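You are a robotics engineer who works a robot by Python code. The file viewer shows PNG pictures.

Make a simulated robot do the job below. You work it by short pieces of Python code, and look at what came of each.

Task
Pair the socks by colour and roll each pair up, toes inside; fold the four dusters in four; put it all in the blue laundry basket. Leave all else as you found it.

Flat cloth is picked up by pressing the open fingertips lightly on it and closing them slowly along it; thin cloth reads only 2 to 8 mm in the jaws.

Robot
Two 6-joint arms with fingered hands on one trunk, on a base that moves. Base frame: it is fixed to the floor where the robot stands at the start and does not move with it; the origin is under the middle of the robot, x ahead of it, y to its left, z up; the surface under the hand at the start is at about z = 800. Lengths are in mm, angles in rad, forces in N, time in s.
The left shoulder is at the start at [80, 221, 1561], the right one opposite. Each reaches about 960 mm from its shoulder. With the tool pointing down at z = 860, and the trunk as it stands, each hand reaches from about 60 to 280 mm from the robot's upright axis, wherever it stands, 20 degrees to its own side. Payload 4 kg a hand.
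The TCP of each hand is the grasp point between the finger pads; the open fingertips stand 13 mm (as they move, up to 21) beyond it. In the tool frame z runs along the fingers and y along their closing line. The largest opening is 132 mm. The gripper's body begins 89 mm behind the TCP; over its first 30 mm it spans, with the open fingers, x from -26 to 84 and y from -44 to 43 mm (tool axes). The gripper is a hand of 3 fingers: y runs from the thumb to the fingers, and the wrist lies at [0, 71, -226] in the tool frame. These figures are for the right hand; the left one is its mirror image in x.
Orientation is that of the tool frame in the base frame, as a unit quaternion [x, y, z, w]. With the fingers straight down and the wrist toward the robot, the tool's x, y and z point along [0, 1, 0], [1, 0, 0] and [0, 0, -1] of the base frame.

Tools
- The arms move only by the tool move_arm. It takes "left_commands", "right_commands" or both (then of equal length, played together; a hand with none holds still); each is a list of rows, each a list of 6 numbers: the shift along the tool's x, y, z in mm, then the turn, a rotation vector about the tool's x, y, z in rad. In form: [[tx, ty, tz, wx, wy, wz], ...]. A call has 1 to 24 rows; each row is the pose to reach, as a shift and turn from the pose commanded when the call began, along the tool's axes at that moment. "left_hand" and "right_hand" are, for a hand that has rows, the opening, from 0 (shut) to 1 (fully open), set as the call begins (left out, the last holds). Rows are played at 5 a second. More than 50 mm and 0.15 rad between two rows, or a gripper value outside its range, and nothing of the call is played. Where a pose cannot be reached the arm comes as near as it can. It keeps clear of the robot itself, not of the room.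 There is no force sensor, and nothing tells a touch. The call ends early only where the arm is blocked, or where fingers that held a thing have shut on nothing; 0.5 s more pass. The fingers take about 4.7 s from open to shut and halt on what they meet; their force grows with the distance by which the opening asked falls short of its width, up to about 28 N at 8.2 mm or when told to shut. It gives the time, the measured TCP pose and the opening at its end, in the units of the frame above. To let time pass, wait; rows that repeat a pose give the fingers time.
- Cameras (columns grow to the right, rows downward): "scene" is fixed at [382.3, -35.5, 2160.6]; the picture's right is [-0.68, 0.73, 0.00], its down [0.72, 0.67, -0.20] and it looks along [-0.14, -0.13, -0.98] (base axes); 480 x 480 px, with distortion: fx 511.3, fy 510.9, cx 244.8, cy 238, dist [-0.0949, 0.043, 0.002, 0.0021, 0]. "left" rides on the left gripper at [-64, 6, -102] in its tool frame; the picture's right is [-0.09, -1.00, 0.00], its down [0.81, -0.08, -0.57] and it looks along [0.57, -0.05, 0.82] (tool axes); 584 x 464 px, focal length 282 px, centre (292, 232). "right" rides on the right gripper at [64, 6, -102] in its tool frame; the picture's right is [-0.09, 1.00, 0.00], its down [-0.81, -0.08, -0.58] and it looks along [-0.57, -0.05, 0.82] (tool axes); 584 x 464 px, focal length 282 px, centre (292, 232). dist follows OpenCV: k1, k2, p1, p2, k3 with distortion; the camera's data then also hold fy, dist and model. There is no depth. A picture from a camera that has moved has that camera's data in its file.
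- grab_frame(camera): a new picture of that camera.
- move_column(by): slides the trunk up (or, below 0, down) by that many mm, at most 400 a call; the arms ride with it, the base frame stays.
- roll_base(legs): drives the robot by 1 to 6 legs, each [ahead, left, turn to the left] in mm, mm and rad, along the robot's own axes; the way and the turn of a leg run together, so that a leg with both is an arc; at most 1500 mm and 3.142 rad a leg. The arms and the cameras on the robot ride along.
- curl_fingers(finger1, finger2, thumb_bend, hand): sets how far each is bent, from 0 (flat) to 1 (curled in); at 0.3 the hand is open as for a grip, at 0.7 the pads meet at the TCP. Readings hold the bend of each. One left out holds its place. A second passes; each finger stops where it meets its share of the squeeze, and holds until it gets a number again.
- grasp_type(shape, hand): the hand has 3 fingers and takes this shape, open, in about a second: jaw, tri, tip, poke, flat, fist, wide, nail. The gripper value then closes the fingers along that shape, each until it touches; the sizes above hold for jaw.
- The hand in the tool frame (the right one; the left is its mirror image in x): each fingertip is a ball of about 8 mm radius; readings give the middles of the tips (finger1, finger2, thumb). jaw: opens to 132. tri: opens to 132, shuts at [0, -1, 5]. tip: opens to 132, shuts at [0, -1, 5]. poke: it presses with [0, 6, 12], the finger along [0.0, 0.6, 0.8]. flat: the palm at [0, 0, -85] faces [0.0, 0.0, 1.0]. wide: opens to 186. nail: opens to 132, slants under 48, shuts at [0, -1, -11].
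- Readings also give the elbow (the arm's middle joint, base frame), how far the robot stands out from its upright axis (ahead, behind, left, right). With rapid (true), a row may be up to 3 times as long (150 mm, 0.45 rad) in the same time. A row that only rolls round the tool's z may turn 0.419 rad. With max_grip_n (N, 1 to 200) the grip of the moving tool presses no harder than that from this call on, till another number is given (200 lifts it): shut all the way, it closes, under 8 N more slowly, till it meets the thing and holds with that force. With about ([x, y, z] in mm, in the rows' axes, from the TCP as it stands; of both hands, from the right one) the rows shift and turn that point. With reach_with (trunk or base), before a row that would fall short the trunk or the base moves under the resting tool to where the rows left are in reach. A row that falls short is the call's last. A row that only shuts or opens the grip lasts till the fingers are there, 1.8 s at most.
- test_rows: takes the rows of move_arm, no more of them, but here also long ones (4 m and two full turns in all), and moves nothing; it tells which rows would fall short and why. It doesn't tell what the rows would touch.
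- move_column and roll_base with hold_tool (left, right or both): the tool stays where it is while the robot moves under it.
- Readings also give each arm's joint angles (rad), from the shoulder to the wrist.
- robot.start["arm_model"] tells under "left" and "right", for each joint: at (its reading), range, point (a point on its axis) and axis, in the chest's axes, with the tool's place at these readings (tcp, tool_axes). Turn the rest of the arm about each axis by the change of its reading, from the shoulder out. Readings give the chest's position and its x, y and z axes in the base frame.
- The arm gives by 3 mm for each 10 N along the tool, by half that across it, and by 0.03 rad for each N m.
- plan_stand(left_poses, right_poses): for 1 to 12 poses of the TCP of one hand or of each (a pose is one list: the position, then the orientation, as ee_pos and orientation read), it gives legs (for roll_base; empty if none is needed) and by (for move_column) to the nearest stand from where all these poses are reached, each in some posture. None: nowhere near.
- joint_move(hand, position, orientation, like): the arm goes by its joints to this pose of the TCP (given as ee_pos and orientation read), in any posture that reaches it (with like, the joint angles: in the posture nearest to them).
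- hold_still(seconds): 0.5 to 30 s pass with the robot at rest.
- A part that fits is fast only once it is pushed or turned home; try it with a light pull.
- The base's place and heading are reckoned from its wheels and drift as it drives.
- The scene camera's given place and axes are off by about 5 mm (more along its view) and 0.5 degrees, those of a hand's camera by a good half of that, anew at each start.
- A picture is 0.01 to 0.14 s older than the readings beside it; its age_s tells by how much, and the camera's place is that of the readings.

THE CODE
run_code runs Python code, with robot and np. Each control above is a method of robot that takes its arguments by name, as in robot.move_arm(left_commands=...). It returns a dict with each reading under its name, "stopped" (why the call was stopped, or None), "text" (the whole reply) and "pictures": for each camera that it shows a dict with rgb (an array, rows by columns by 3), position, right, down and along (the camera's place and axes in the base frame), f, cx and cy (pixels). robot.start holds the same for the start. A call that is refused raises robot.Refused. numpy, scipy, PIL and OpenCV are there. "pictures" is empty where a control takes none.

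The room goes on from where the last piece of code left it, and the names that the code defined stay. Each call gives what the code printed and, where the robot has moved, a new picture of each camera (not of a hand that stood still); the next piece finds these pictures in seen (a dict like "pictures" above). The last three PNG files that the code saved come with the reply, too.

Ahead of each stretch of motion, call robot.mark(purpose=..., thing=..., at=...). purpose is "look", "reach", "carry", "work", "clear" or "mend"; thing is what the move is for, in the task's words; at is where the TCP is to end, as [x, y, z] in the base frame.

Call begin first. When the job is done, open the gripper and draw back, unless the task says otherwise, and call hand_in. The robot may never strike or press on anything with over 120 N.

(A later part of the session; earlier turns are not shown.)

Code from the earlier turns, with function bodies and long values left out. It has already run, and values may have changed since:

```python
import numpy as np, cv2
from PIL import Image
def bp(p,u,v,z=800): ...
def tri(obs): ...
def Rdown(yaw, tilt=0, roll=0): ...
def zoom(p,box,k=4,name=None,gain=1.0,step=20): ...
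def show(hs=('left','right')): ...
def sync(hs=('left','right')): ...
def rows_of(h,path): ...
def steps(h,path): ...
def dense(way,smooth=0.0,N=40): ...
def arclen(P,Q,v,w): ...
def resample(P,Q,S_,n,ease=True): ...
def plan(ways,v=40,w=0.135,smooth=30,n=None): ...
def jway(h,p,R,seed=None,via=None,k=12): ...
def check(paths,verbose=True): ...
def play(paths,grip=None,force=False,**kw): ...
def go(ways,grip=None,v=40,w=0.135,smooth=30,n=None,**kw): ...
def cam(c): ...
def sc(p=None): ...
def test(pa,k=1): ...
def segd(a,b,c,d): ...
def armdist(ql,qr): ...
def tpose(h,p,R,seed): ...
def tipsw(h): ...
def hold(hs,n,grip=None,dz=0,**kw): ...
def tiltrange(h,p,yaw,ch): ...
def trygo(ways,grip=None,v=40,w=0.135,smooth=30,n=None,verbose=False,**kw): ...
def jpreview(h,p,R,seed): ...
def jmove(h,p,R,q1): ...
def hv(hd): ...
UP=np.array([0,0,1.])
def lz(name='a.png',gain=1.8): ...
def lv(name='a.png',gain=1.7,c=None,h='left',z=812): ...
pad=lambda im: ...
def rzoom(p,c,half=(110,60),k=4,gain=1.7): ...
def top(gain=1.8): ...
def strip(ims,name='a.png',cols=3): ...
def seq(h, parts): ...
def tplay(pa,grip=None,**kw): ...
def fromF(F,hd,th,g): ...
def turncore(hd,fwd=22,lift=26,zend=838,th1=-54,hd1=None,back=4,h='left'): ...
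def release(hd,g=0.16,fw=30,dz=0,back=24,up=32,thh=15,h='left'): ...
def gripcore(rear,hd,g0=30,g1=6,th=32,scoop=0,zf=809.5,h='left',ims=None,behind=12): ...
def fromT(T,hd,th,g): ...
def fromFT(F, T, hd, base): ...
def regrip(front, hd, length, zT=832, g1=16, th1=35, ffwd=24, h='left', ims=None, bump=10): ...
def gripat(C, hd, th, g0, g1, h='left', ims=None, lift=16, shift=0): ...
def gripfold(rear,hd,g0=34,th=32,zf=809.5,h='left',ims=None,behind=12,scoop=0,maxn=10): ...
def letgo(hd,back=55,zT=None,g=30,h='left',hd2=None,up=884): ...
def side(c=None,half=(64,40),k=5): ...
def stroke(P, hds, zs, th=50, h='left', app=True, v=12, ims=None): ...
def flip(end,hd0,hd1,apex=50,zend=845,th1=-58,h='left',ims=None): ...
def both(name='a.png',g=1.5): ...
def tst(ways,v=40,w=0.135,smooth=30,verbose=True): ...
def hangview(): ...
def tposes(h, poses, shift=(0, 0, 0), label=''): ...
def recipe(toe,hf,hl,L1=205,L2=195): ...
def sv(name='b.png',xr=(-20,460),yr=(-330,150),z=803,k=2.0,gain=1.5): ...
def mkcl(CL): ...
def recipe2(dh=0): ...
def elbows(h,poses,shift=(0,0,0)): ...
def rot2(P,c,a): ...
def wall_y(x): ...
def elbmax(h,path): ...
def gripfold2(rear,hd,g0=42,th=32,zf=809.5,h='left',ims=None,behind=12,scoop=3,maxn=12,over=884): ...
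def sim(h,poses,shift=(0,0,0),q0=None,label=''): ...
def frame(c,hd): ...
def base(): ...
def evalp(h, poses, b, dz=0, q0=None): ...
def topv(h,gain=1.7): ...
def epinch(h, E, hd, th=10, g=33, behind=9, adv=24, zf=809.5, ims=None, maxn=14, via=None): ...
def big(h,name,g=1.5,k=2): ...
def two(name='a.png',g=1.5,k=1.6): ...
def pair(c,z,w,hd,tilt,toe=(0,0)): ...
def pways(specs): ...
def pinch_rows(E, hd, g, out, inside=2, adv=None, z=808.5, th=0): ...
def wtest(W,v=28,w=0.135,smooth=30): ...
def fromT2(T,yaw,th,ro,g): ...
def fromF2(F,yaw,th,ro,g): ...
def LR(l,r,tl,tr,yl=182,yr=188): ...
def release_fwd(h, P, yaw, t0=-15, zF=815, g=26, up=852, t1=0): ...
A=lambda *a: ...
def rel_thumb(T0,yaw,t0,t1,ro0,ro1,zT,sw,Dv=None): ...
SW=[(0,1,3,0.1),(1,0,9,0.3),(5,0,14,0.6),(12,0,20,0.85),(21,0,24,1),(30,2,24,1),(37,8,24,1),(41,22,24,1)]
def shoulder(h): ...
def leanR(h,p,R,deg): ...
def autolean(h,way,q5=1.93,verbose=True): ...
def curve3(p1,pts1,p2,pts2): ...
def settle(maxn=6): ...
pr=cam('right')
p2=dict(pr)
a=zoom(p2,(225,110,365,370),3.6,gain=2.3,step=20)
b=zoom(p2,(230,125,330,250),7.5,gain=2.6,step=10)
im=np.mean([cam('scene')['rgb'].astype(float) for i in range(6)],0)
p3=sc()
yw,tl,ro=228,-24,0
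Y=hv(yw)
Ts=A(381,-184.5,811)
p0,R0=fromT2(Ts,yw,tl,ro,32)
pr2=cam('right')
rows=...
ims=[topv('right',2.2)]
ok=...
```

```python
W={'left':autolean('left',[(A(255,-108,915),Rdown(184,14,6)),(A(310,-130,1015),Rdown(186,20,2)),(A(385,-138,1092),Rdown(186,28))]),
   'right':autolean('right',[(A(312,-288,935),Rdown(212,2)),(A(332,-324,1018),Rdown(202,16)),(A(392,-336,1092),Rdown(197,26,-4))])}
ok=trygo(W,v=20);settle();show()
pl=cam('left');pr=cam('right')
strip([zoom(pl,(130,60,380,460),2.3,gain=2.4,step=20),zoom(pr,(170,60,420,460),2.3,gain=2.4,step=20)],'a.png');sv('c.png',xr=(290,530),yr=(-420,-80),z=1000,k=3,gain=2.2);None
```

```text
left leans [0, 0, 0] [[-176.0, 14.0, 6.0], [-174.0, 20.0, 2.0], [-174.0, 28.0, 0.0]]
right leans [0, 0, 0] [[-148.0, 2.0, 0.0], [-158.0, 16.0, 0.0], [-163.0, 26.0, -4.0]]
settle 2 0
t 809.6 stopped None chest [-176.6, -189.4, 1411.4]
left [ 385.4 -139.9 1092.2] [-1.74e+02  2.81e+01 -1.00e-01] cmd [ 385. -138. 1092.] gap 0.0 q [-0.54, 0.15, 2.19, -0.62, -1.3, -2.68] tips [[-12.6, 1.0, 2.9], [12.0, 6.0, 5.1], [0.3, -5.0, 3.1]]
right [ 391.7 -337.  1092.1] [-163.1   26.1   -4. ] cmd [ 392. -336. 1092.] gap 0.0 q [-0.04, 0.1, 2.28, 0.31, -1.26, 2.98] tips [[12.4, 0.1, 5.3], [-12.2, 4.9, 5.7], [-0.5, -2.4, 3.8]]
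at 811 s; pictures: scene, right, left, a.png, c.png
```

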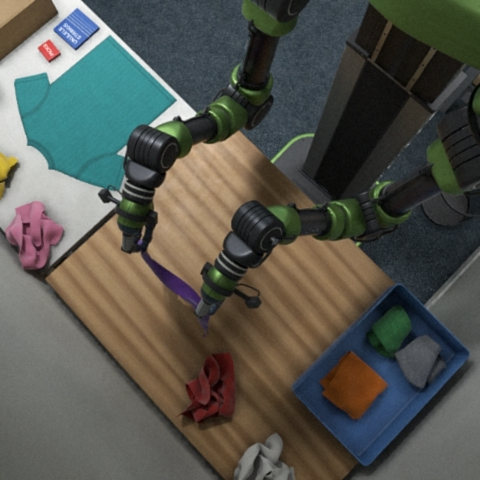

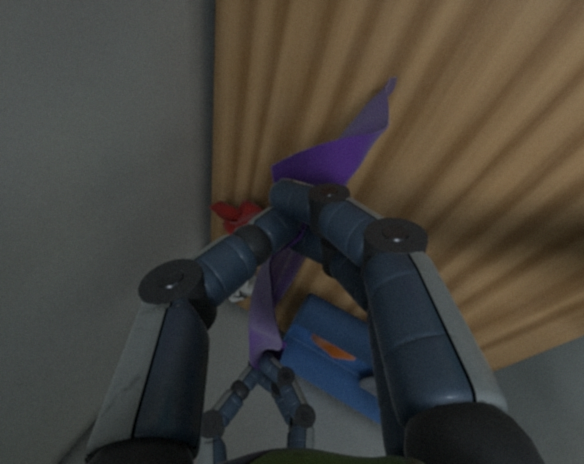

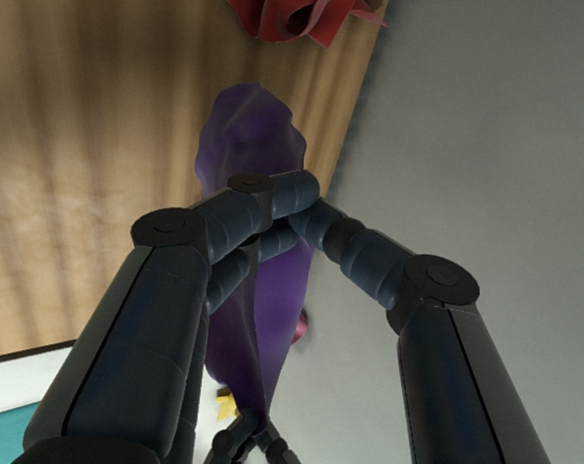

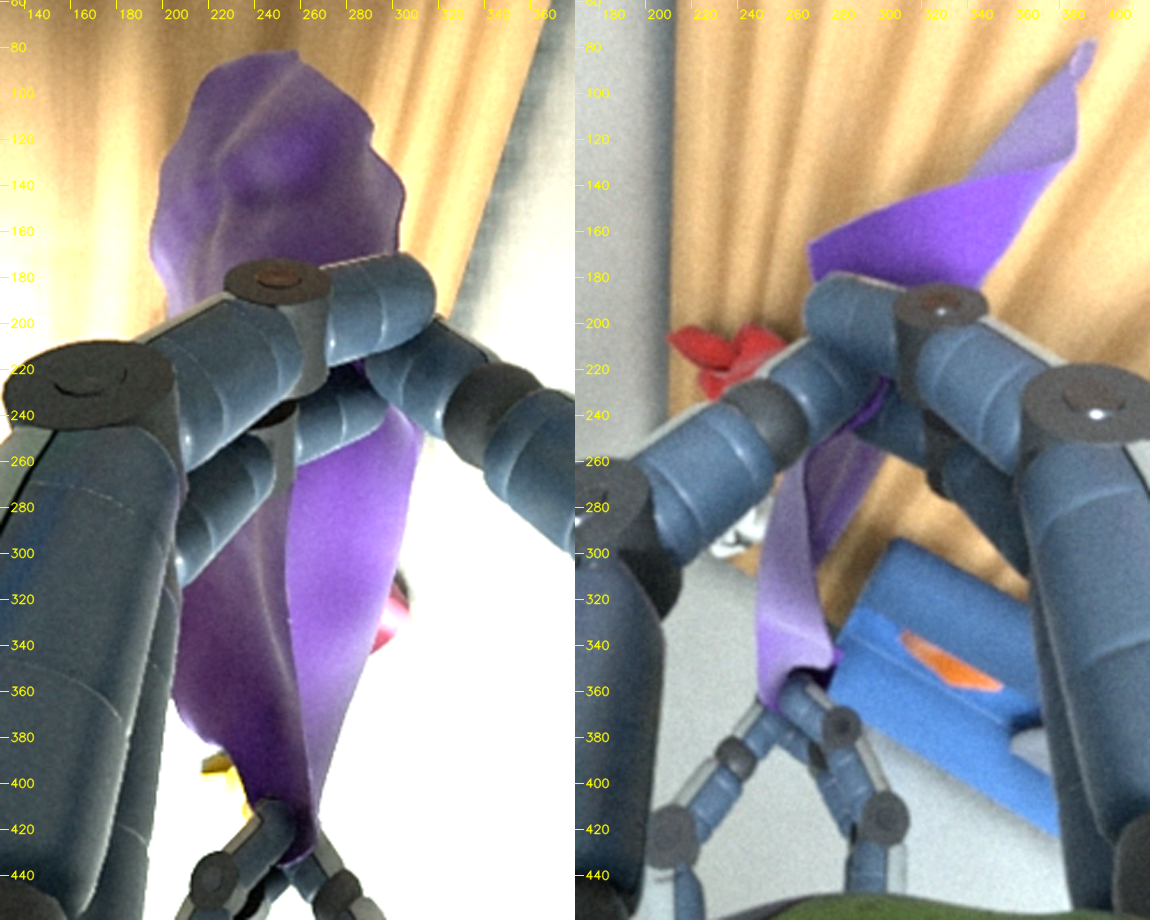

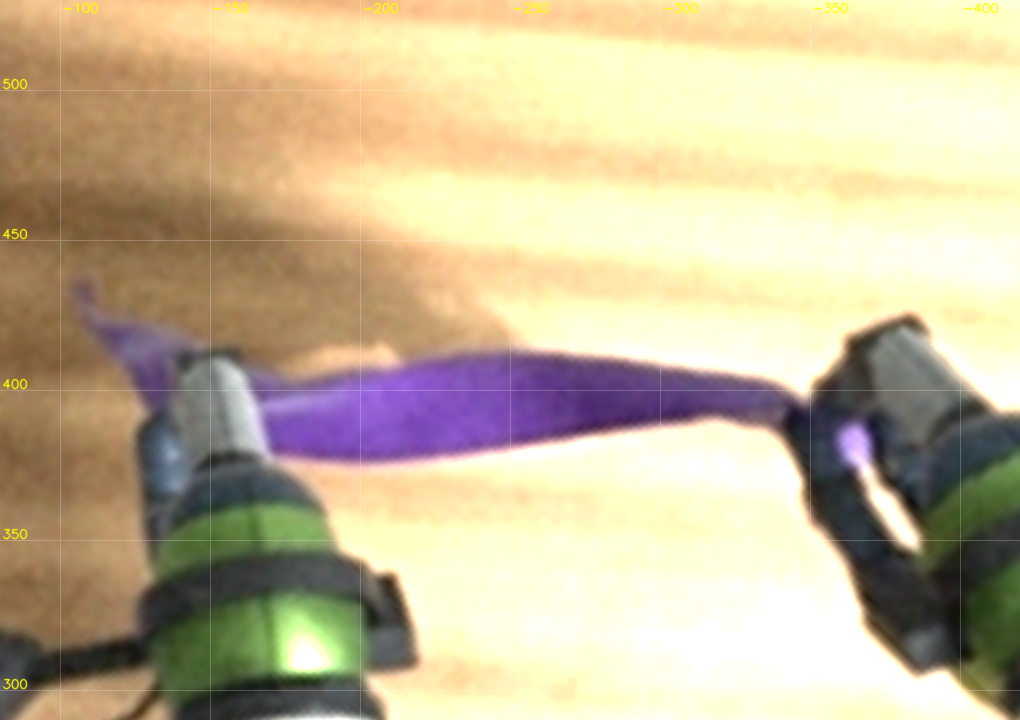

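```python
print('SW',SW)
show()
two('a.png')
sv('b.png',xr=(-20,700),yr=(-560,420),k=1.1)
Image.fromarray(cv2.resize(sc()['rgb'],None,fx=2,fy=2,interpolation=cv2.INTER_CUBIC)).save('c.png')
```

```text
SW [(0, 1, 3, 0.1), (1, 0, 9, 0.3), (5, 0, 14, 0.6), (12, 0, 20, 0.85), (21, 0, 24, 1), (30, 2, 24, 1), (37, 8, 24, 1), (41, 22, 24, 1)]
t 809.6 stopped None chest [-176.6, -189.4, 1411.4]
left [ 385.4 -139.9 1092.2] [-1.74e+02  2.81e+01 -1.00e-01] cmd [ 385. -138. 1092.] gap 0.0 q [-0.54, 0.15, 2.19, -0.62, -1.3, -2.68] tips [[-12.6, 1.0, 2.9], [12.0, 6.0, 5.1], [0.3, -5.0, 3.1]]
right [ 391.7 -337.  1092.1] [-163.1   26.1   -4. ] cmd [ 392. -336. 1092.] gap 0.0 q [-0.04, 0.1, 2.28, 0.31, -1.26, 2.98] tips [[12.4, 0.1, 5.3], [-12.2, 4.9, 5.7], [-0.5, -2.4, 3.8]]
at 811 s; pictures: a.png, b.png, c.png
```

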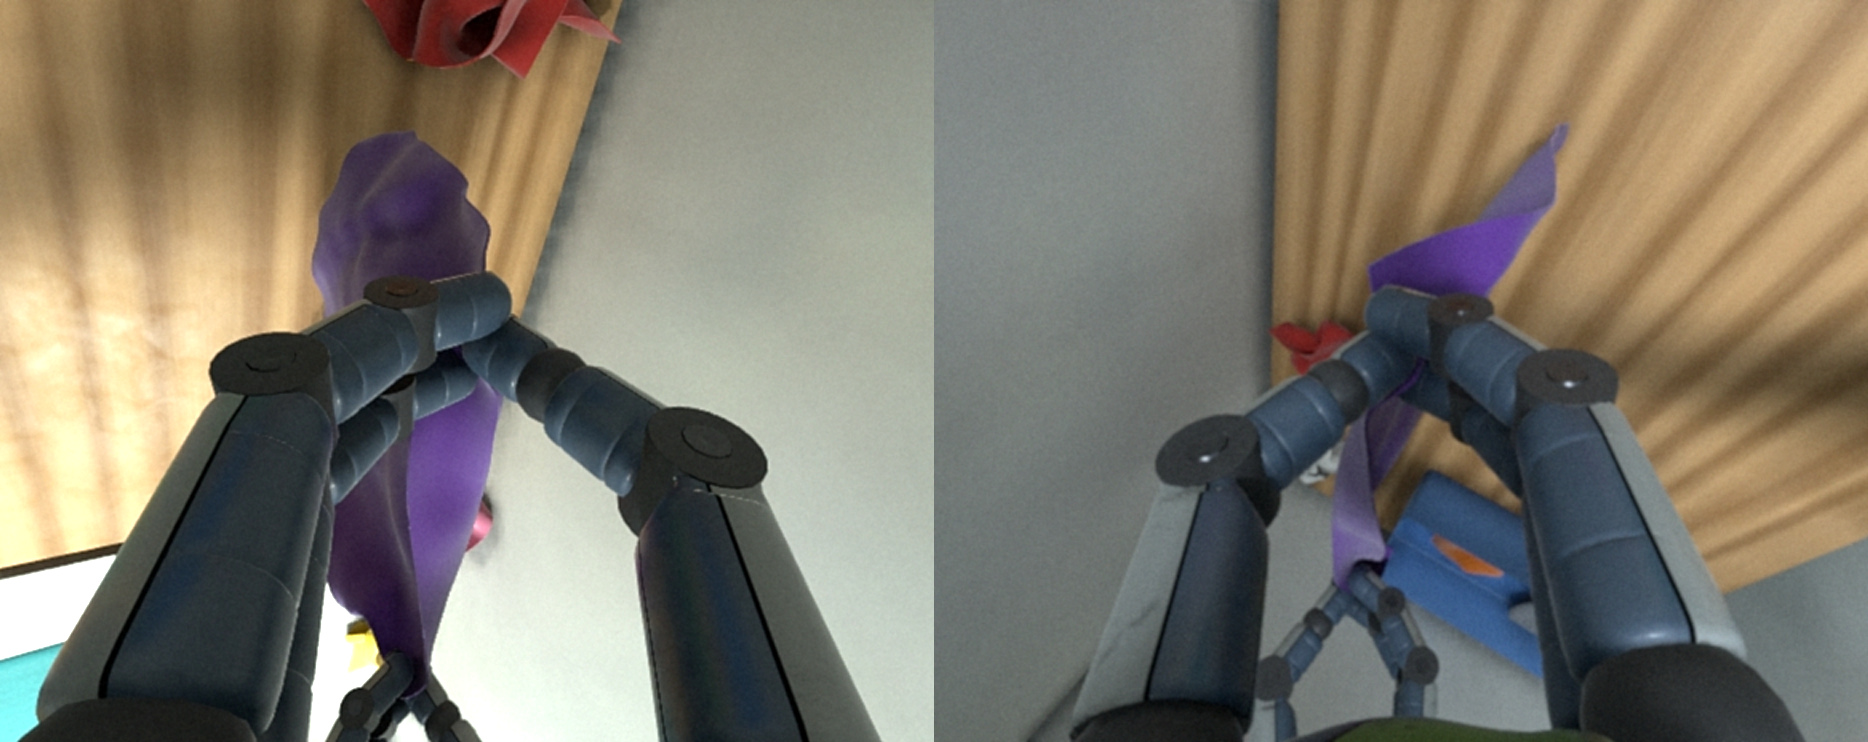

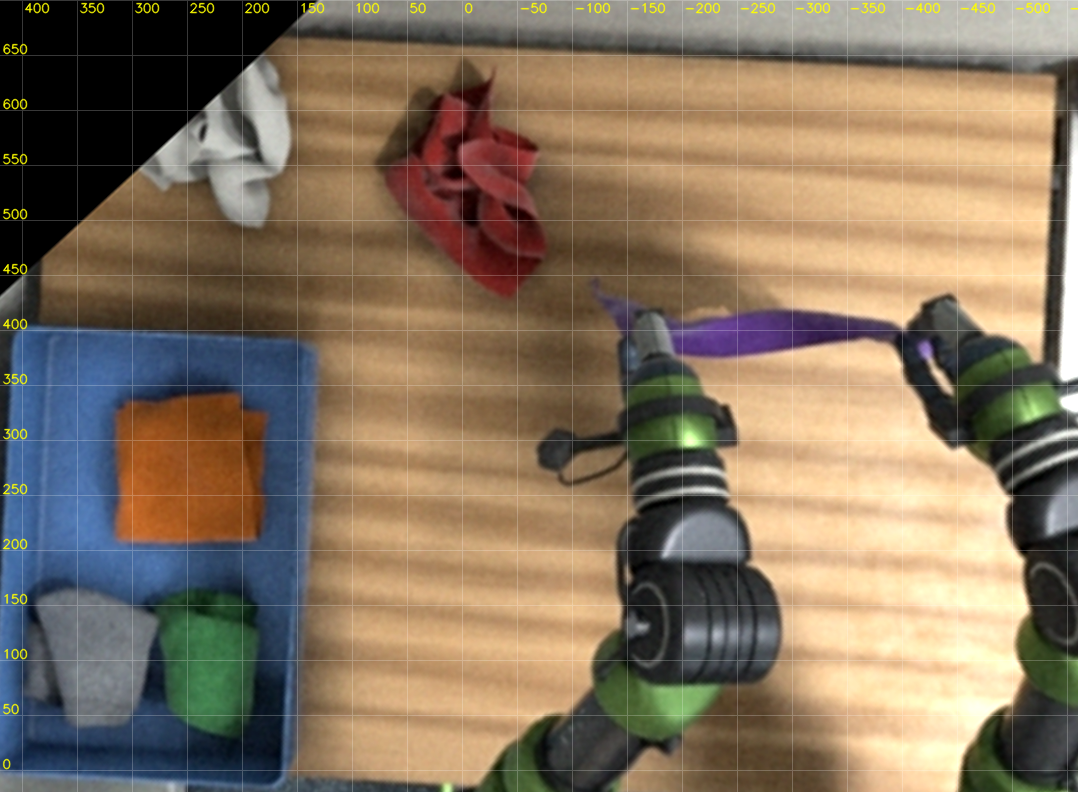

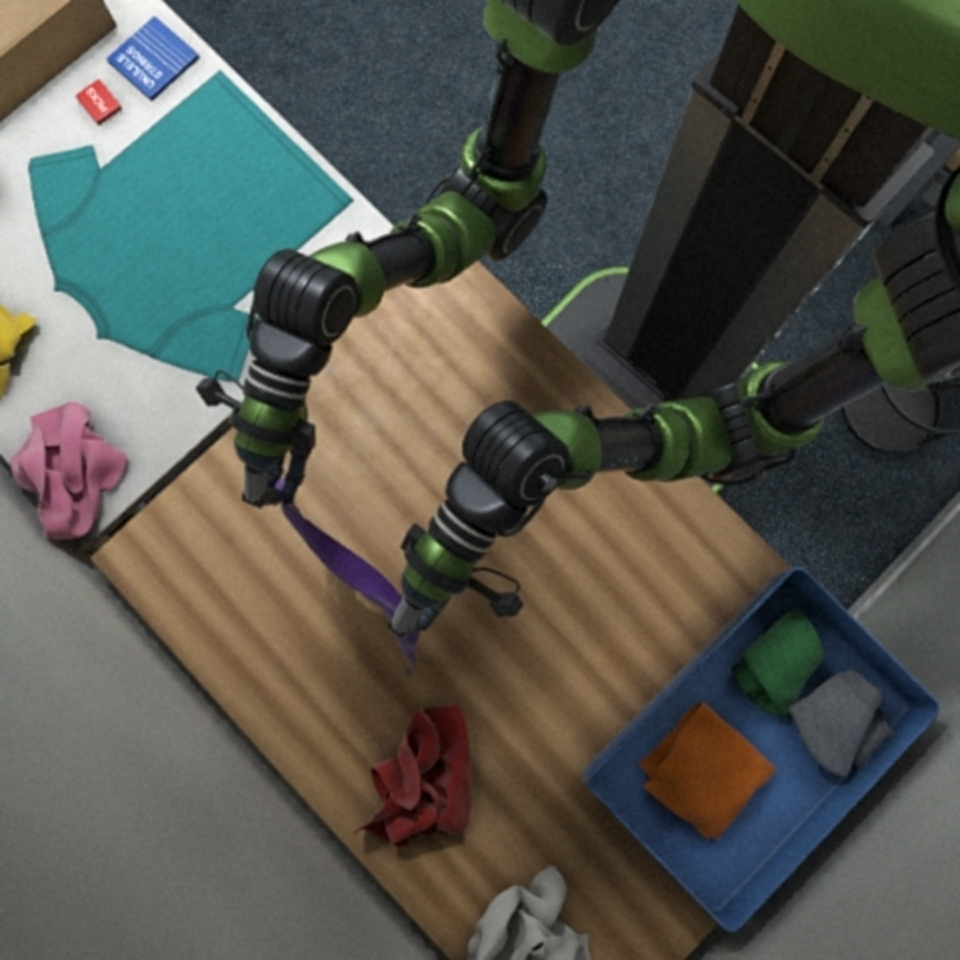

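```python
pr=cam('right');pl=cam('left')
for z in (840,860): print(z,bp(pr,393,78,z),bp(pl,258,83,z))
RL=Rdown(186,28);RR=Rdown(197,26,-4)
prof=[(440,1075),(452,1050),(425,1030),(385,1008),(320,955),(255,890),(205,845),(180,830)]
W={'left':[(A(x,-136,z),RL) for x,z in prof],'right':[(A(x+3,-339,z),RR) for x,z in prof]}
wtest(W,v=28)
```

```text
840 [ 396.59041074 -338.74827104  840.        ] [ 470.89065824 -116.11709475  840.        ]
860 [ 394.82138398 -343.60882502  860.        ] [ 462.30633002 -114.09196414  860.        ]
left n 17 err 0.0@15 margin 0.32 dq 0.10 step 27 0.000 zmin 830 wrist xmax 277 ymax -154 zmin 996 qend [-1.03, -0.43, 1.94, -1.18, -1.15, -1.68]
right n 17 err 0.3@0 margin 0.04 dq 0.10 step 26 0.000 zmin 830 wrist xmax 298 ymax -399 zmin 1001 qend [-0.06, -0.65, 2.07, 0.79, -0.39, 2.33]
    ['every row is in reach'] (210, array([-162.,  137., 1054.]))
at 811 s; pictures: scene
```

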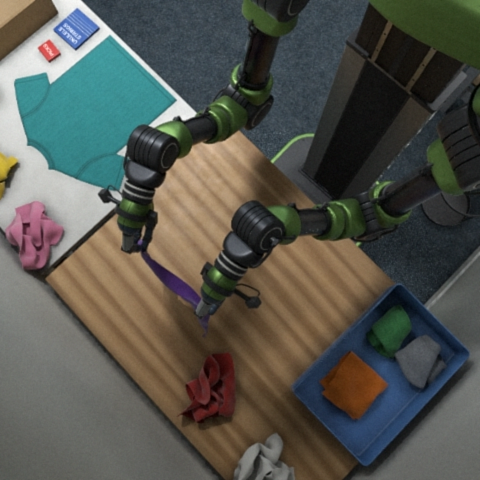

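```python
robot.mark(purpose='work',thing='purple duster: lay it out flat',at=[180,-136,830])
trygo(W,v=28)
show()
two('a.png')
sv('b.png',xr=(60,560),yr=(-480,20),k=2.0)
```

```text
t 815.8 stopped None chest [-179.0, -188.9, 1411.4]
left [ 180.4 -137.4  830.1] [-1.739e+02  2.820e+01 -1.000e-01] cmd [ 180. -136.  830.] gap 0.0 q [-1.03, -0.43, 1.94, -1.18, -1.15, -1.68] tips [[-12.6, 1.0, 2.9], [12.0, 6.0, 5.1], [0.3, -5.0, 3.1]]
right [ 182.4 -339.4  829.6] [-163.    26.1   -3.9] cmd [ 183. -339.  830.] gap 0.0 q [-0.07, -0.66, 2.07, 0.79, -0.38, 2.34] tips [[12.4, 0.1, 5.3], [-12.2, 4.9, 5.7], [-0.5, -2.4, 3.8]]
at 816 s; pictures: scene, right, left, a.png, b.png
```

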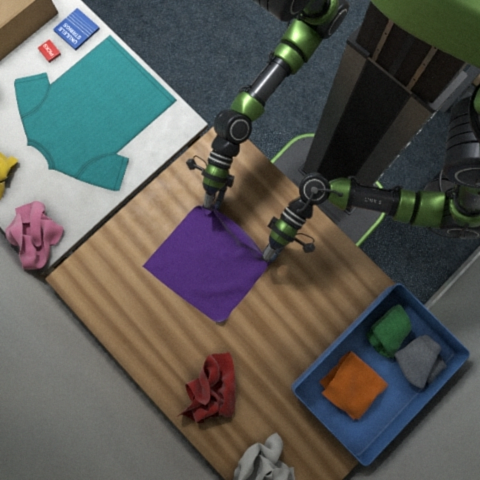

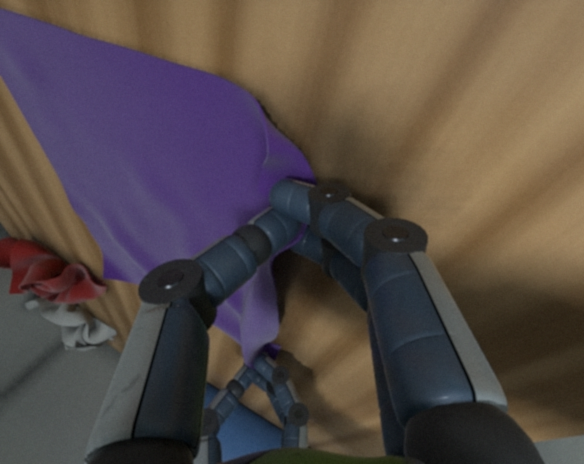

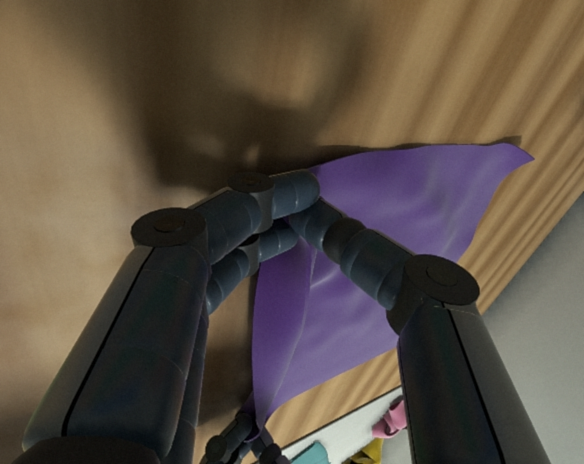

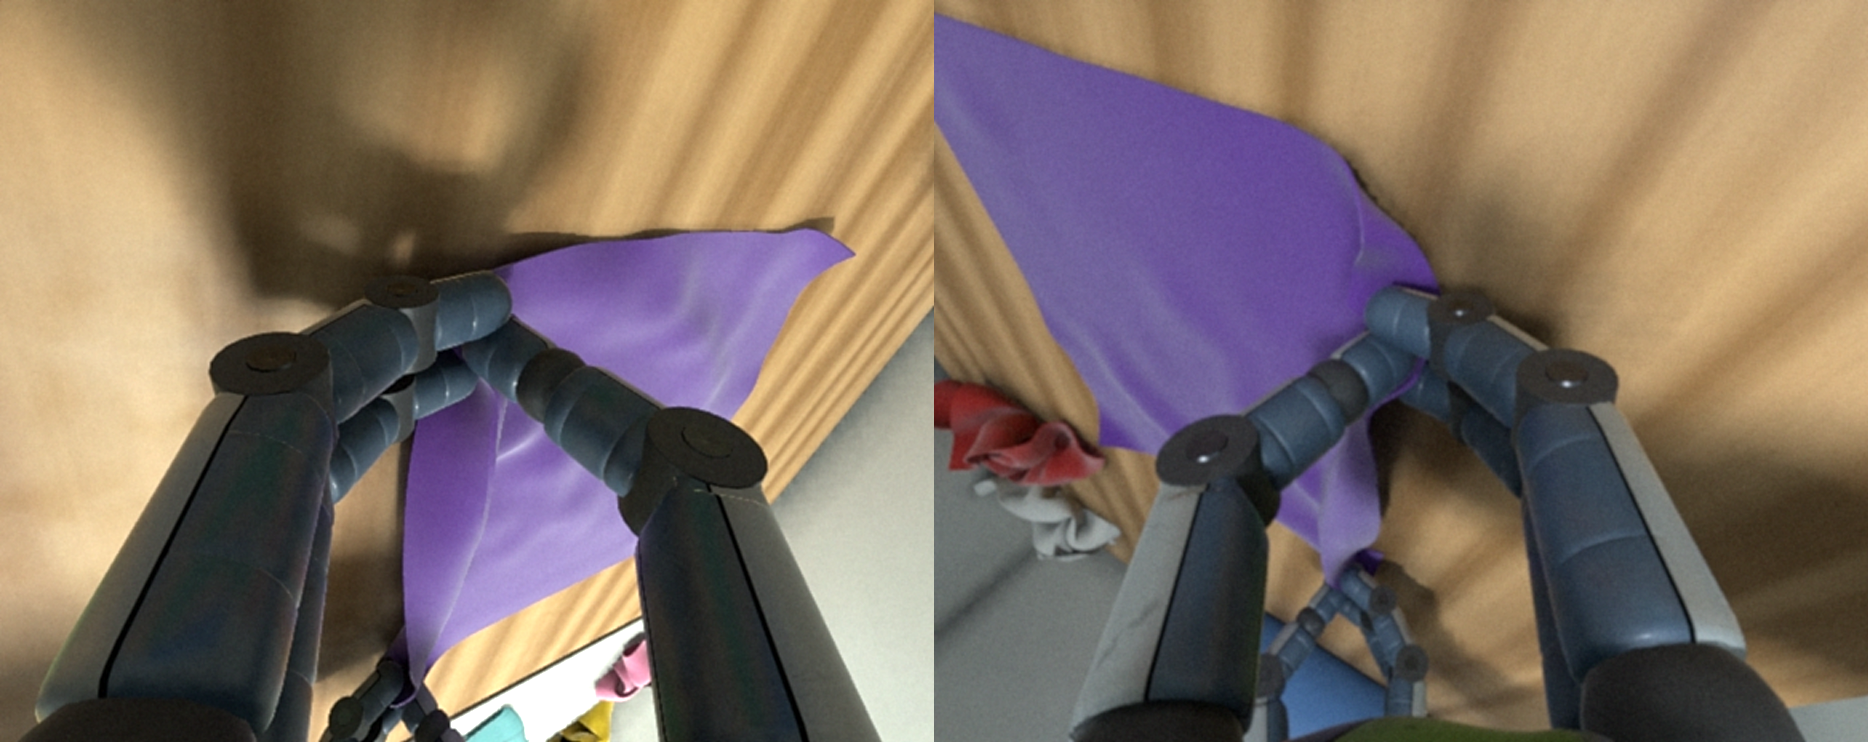

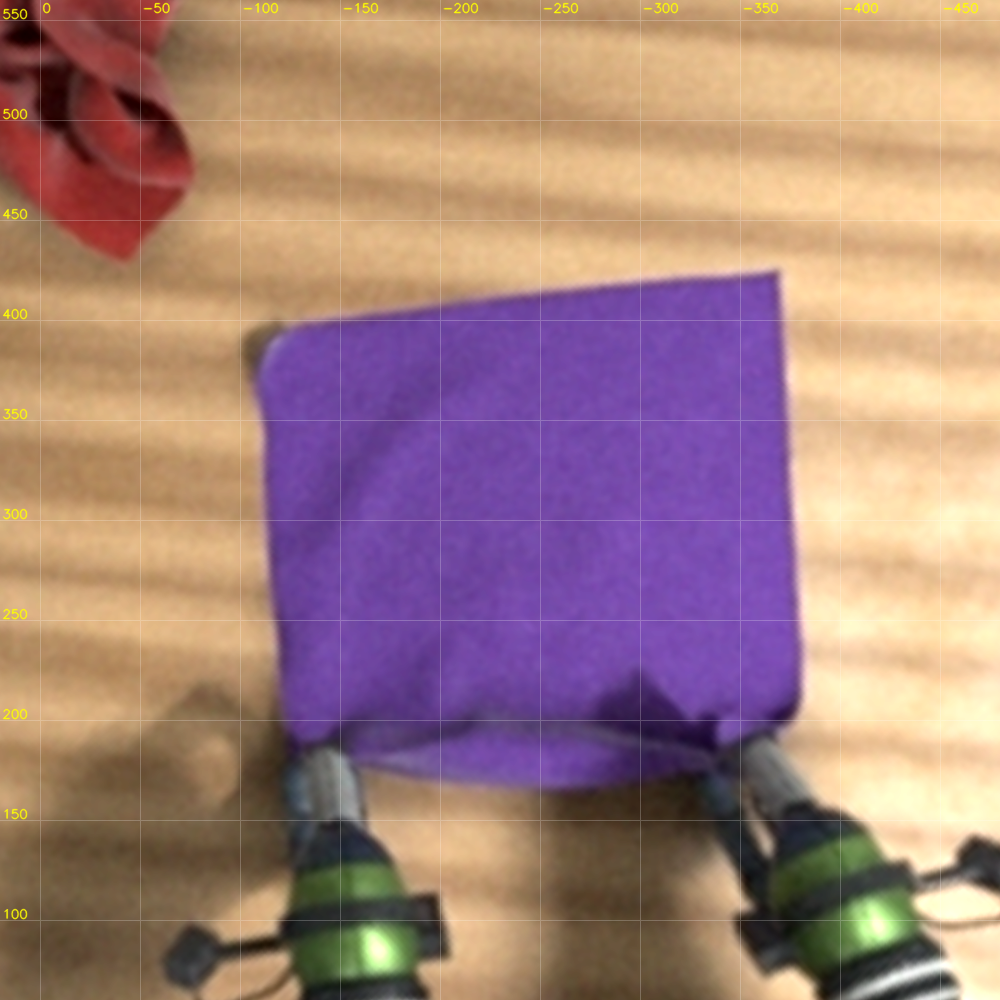

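```python
for yr in (197,202,206):
    WL=[(A(212,-134,873),Rdown(186,18)),(A(280,-131,897),Rdown(186,0)),(A(345,-128,878),Rdown(186,-18)),(A(374,-126,845),Rdown(186,-26))]
    WR=[(A(220,-335,882),Rdown(197,17,-3)),(A(297,-330,910),Rdown((197+yr)/2,0,-2)),(A(376,-325,884),Rdown(yr,-18,0)),(A(410,-322,845),Rdown(yr,-26,0))]
    W={'left':WL,'right':WR}
    if wtest(W,v=26): break
print(yr)
zoom(cam('right'),(200,60,380,260),5,name='a.png',gain=2.2)
```

```text
left n 12 err 0.1@3 margin 0.26 dq 0.18 step 21 0.100 zmin 840 wrist xmax 409 ymax -122 zmin 1013 qend [-0.29, 0.43, 1.23, -0.1, -1.44, -2.74]
right n 12 err 6.6@7 margin 0.00 dq 0.21 step 25 0.097 zmin 842 wrist xmax 444 ymax -312 zmin 1020 qend [-0.18, 0.5, 1.12, 0.03, -1.37, 3.0]
    ['every row is in reach'] (219, array([-167.,  129., 1053.]))
197
at 816 s; pictures: scene, a.png
```

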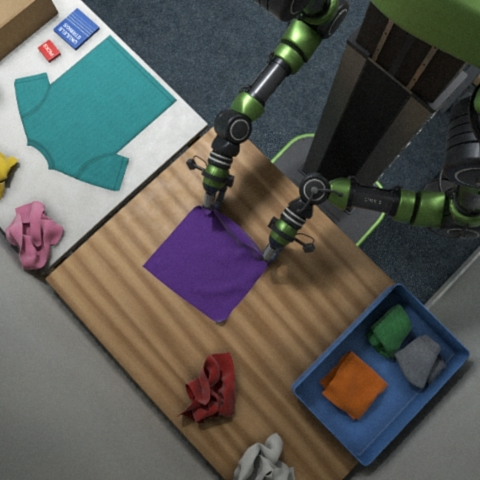

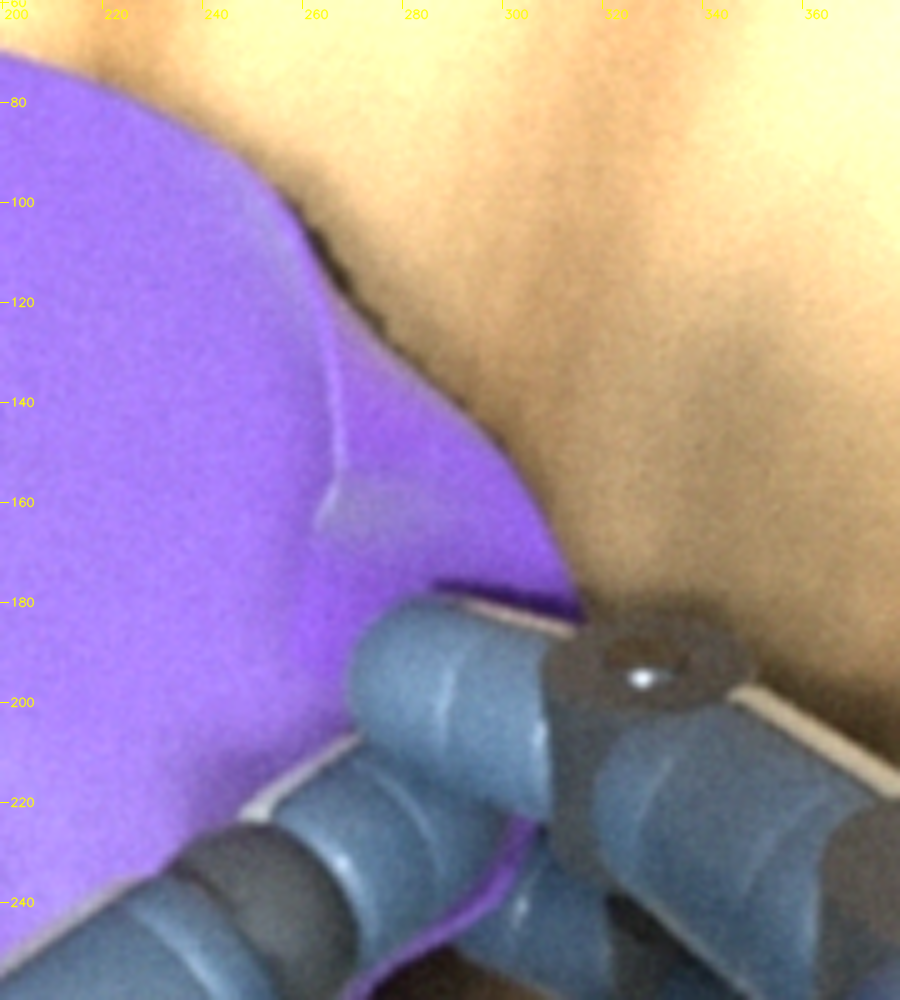

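```python
robot.mark(purpose='work',thing='purple duster: let the curled right corner lie flat',at=[172,-341,818])
trygo({'left':[(A(177,-136,820),Rdown(186,24))],'right':[(A(172,-341,818),Rdown(197,20,-2))]},v=10)
robot.mark(purpose='reach',thing='purple duster: near right corner',at=[178,-358,850])
rows=[(A(172,-341,818),Rdown(197,18,-2)),(A(171,-341,818),Rdown(197,16,-2)),(A(169,-341,820),Rdown(197,14,-1)),(A(167,-343,828),Rdown(197,12,0)),(A(168,-349,840),Rdown(197,10,0)),(A(174,-358,850),Rdown(197,8,0))]
tplay({'right':rows},{'right':26/132})
show()
two('a.png')
sv('b.png',xr=(60,560),yr=(-480,20),k=2.0)
```

```text
t 818.5 stopped None chest [-178.7, -188.9, 1411.4]
left [ 177.1 -137.9  820.5] [-1.74e+02  2.41e+01 -1.00e-01] cmd [ 177. -136.  820.] gap 0.0 q [-1.0, -0.42, 1.94, -1.1, -1.13, -1.73] tips [[-12.6, 1.0, 2.9], [12.0, 6.0, 5.1], [0.3, -5.0, 3.1]]
right [ 174.  -358.6  849.3] [-1.631e+02  8.100e+00 -1.000e-01] cmd [ 174. -358.  850.] gap 27.2 q [-0.13, -0.56, 2.21, 0.18, -0.83, 2.9] tips [[11.9, 20.5, 4.4], [-11.7, 21.3, 4.6], [0.0, -22.3, 3.0]]
at 819 s; pictures: scene, right, left, a.png, b.png
```

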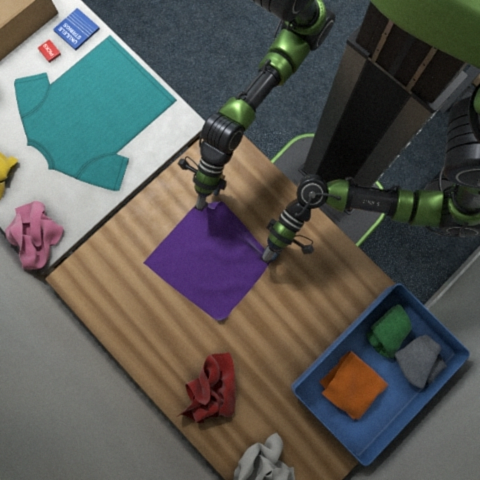

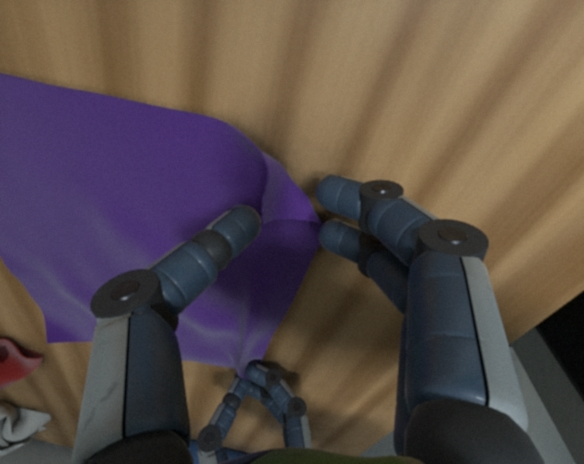

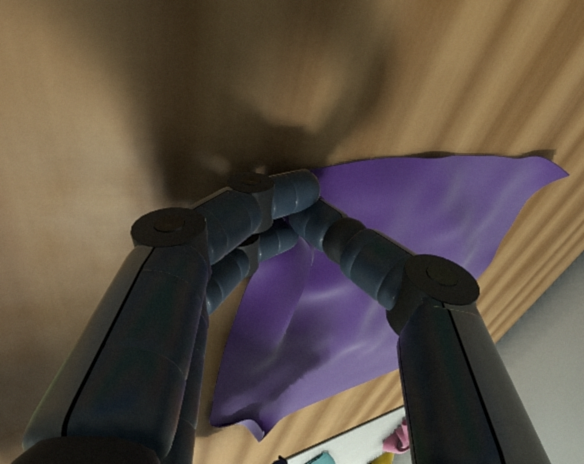

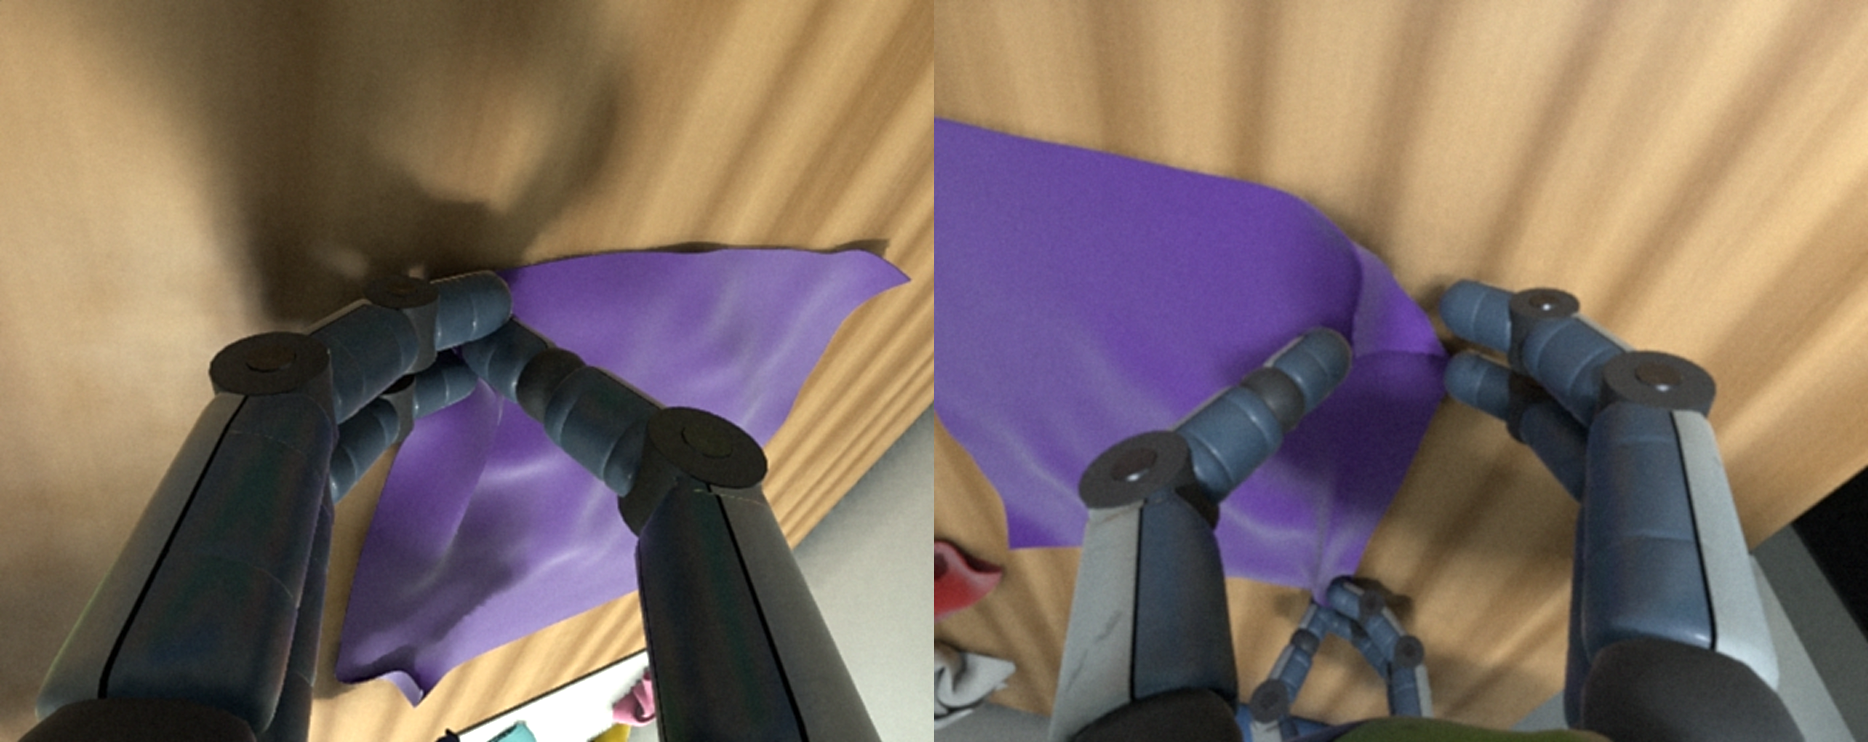

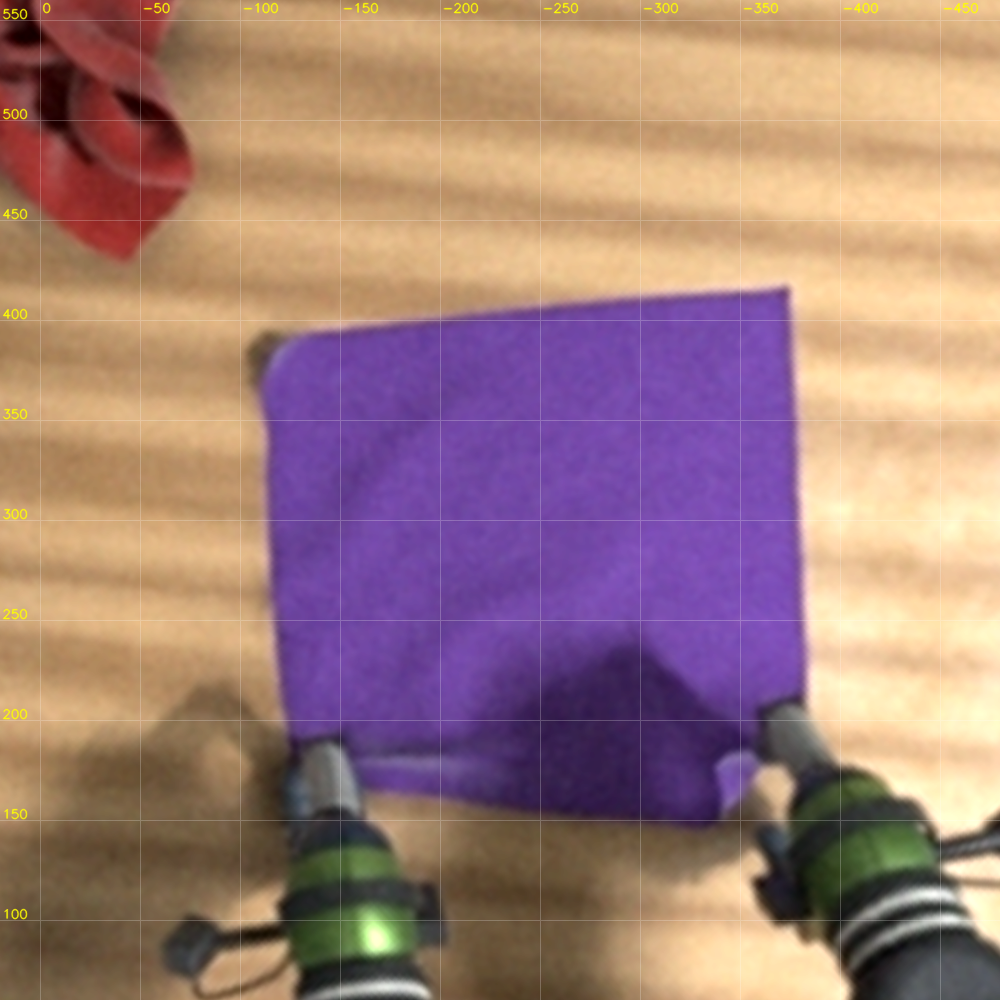

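```python
pr=cam('right');pl=cam('left')
a=zoom(pr,(190,100,350,260),5,gain=2.4);b=zoom(pl,(190,384,310,464),6,gain=2.0)
strip([a,b],'a.png',2)
print(tri([(pl,261,440),(pr,262,222)]))
print([np.round(bp(pr,u,v,802)) for u,v in [(225,121),(265,152),(322,222)]])
```

```text
(array([ 187.85671449, -341.1612197 ,  830.45666515]), [array([ 1. , -0.2]), array([ 1.6, -0.1])])
[array([ 220., -378.,  802.]), array([ 197., -367.,  802.]), array([ 155., -331.,  802.])]
at 819 s; pictures: a.png
```

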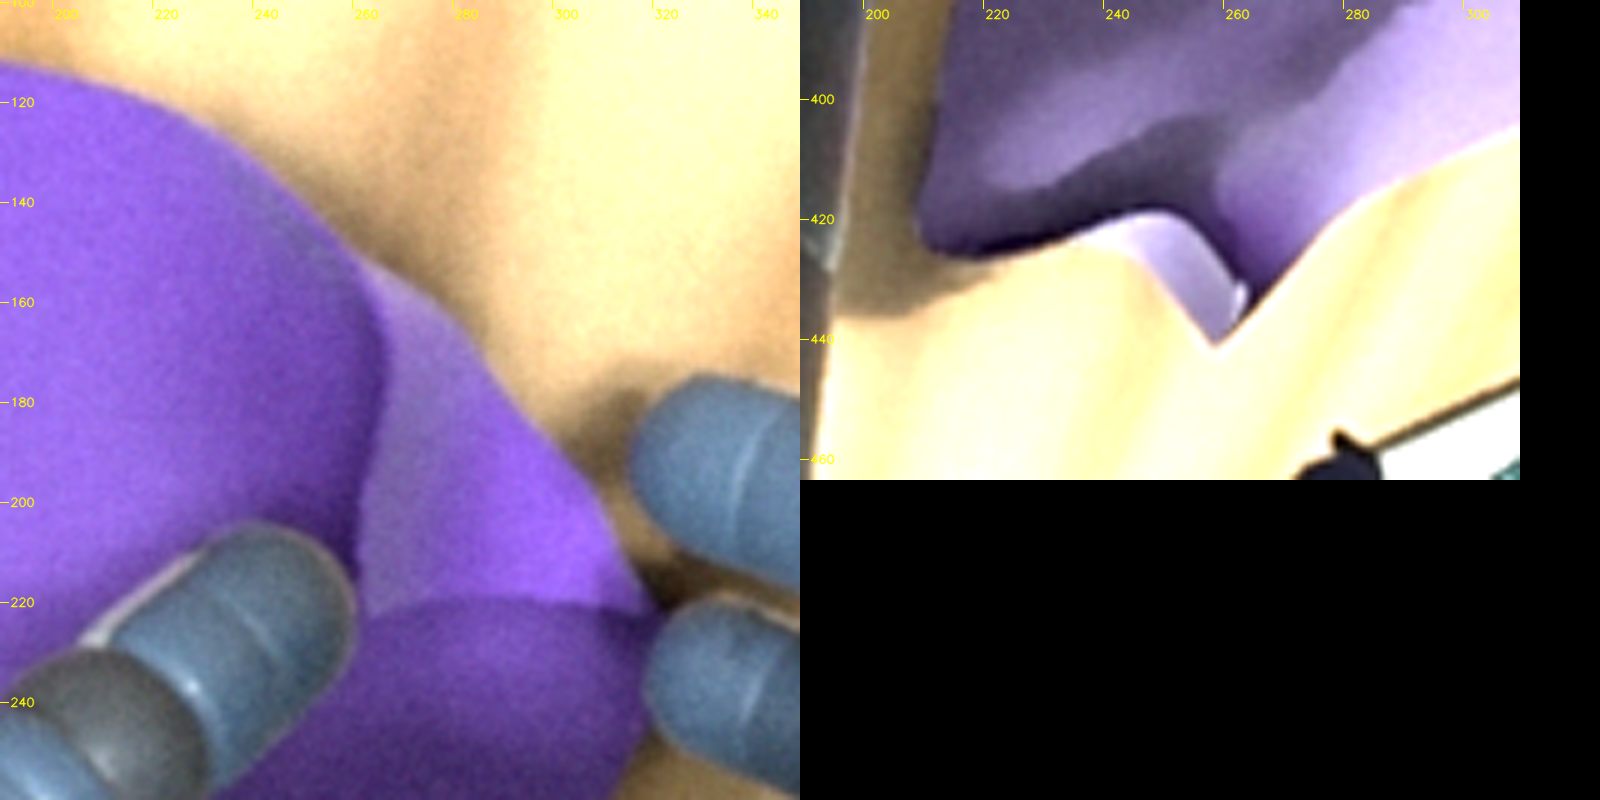

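```python
robot.mark(purpose='reach',thing='purple duster: near right corner',at=[183,-348,820])
R=Rdown(205,0,-4)
rows=[(A(177,-355,850),Rdown(200,6,-1)),(A(181,-351,848),Rdown(203,3,-3)),(A(184,-348,841),R),(A(184,-348,829),R),(A(184,-348,820),R)]
tplay({'right':rows},{'right':44/132})
p1=topv('right')
robot.mark(purpose='work',thing='purple duster: pinch the near right corner',at=[176,-353,820])
rows=[(A(184,-348,820)+A(-7,-4,0)*(i+1)/8,R) for i in range(8)]+[(A(177,-352,820),R)]
tplay({'right':rows},{'right':0},max_grip_n=16)
p2=topv('right')
strip([p1,p2],'b.png',2)
show()
two('a.png')
```

```text
t 822.8 stopped None chest [-178.6, -188.9, 1411.4]
left [ 177.1 -137.9  820.5] [-1.74e+02  2.41e+01 -1.00e-01] cmd [ 177. -136.  820.] gap 0.0 q [-1.0, -0.42, 1.94, -1.1, -1.13, -1.73] tips [[-12.6, 1.0, 2.9], [12.0, 6.0, 5.1], [0.3, -5.0, 3.1]]
right [ 177.1 -352.3  819.7] [-1.552e+02 -1.000e-01 -3.900e+00] cmd [ 177. -352.  820.] gap 0.0 q [-0.07, -0.44, 2.09, 0.33, -1.03, 2.72] tips [[11.9, 4.4, 5.7], [-11.8, 3.5, 6.1], [0.0, -6.0, 5.2]]
at 823 s; pictures: scene, right, b.png, a.png
```

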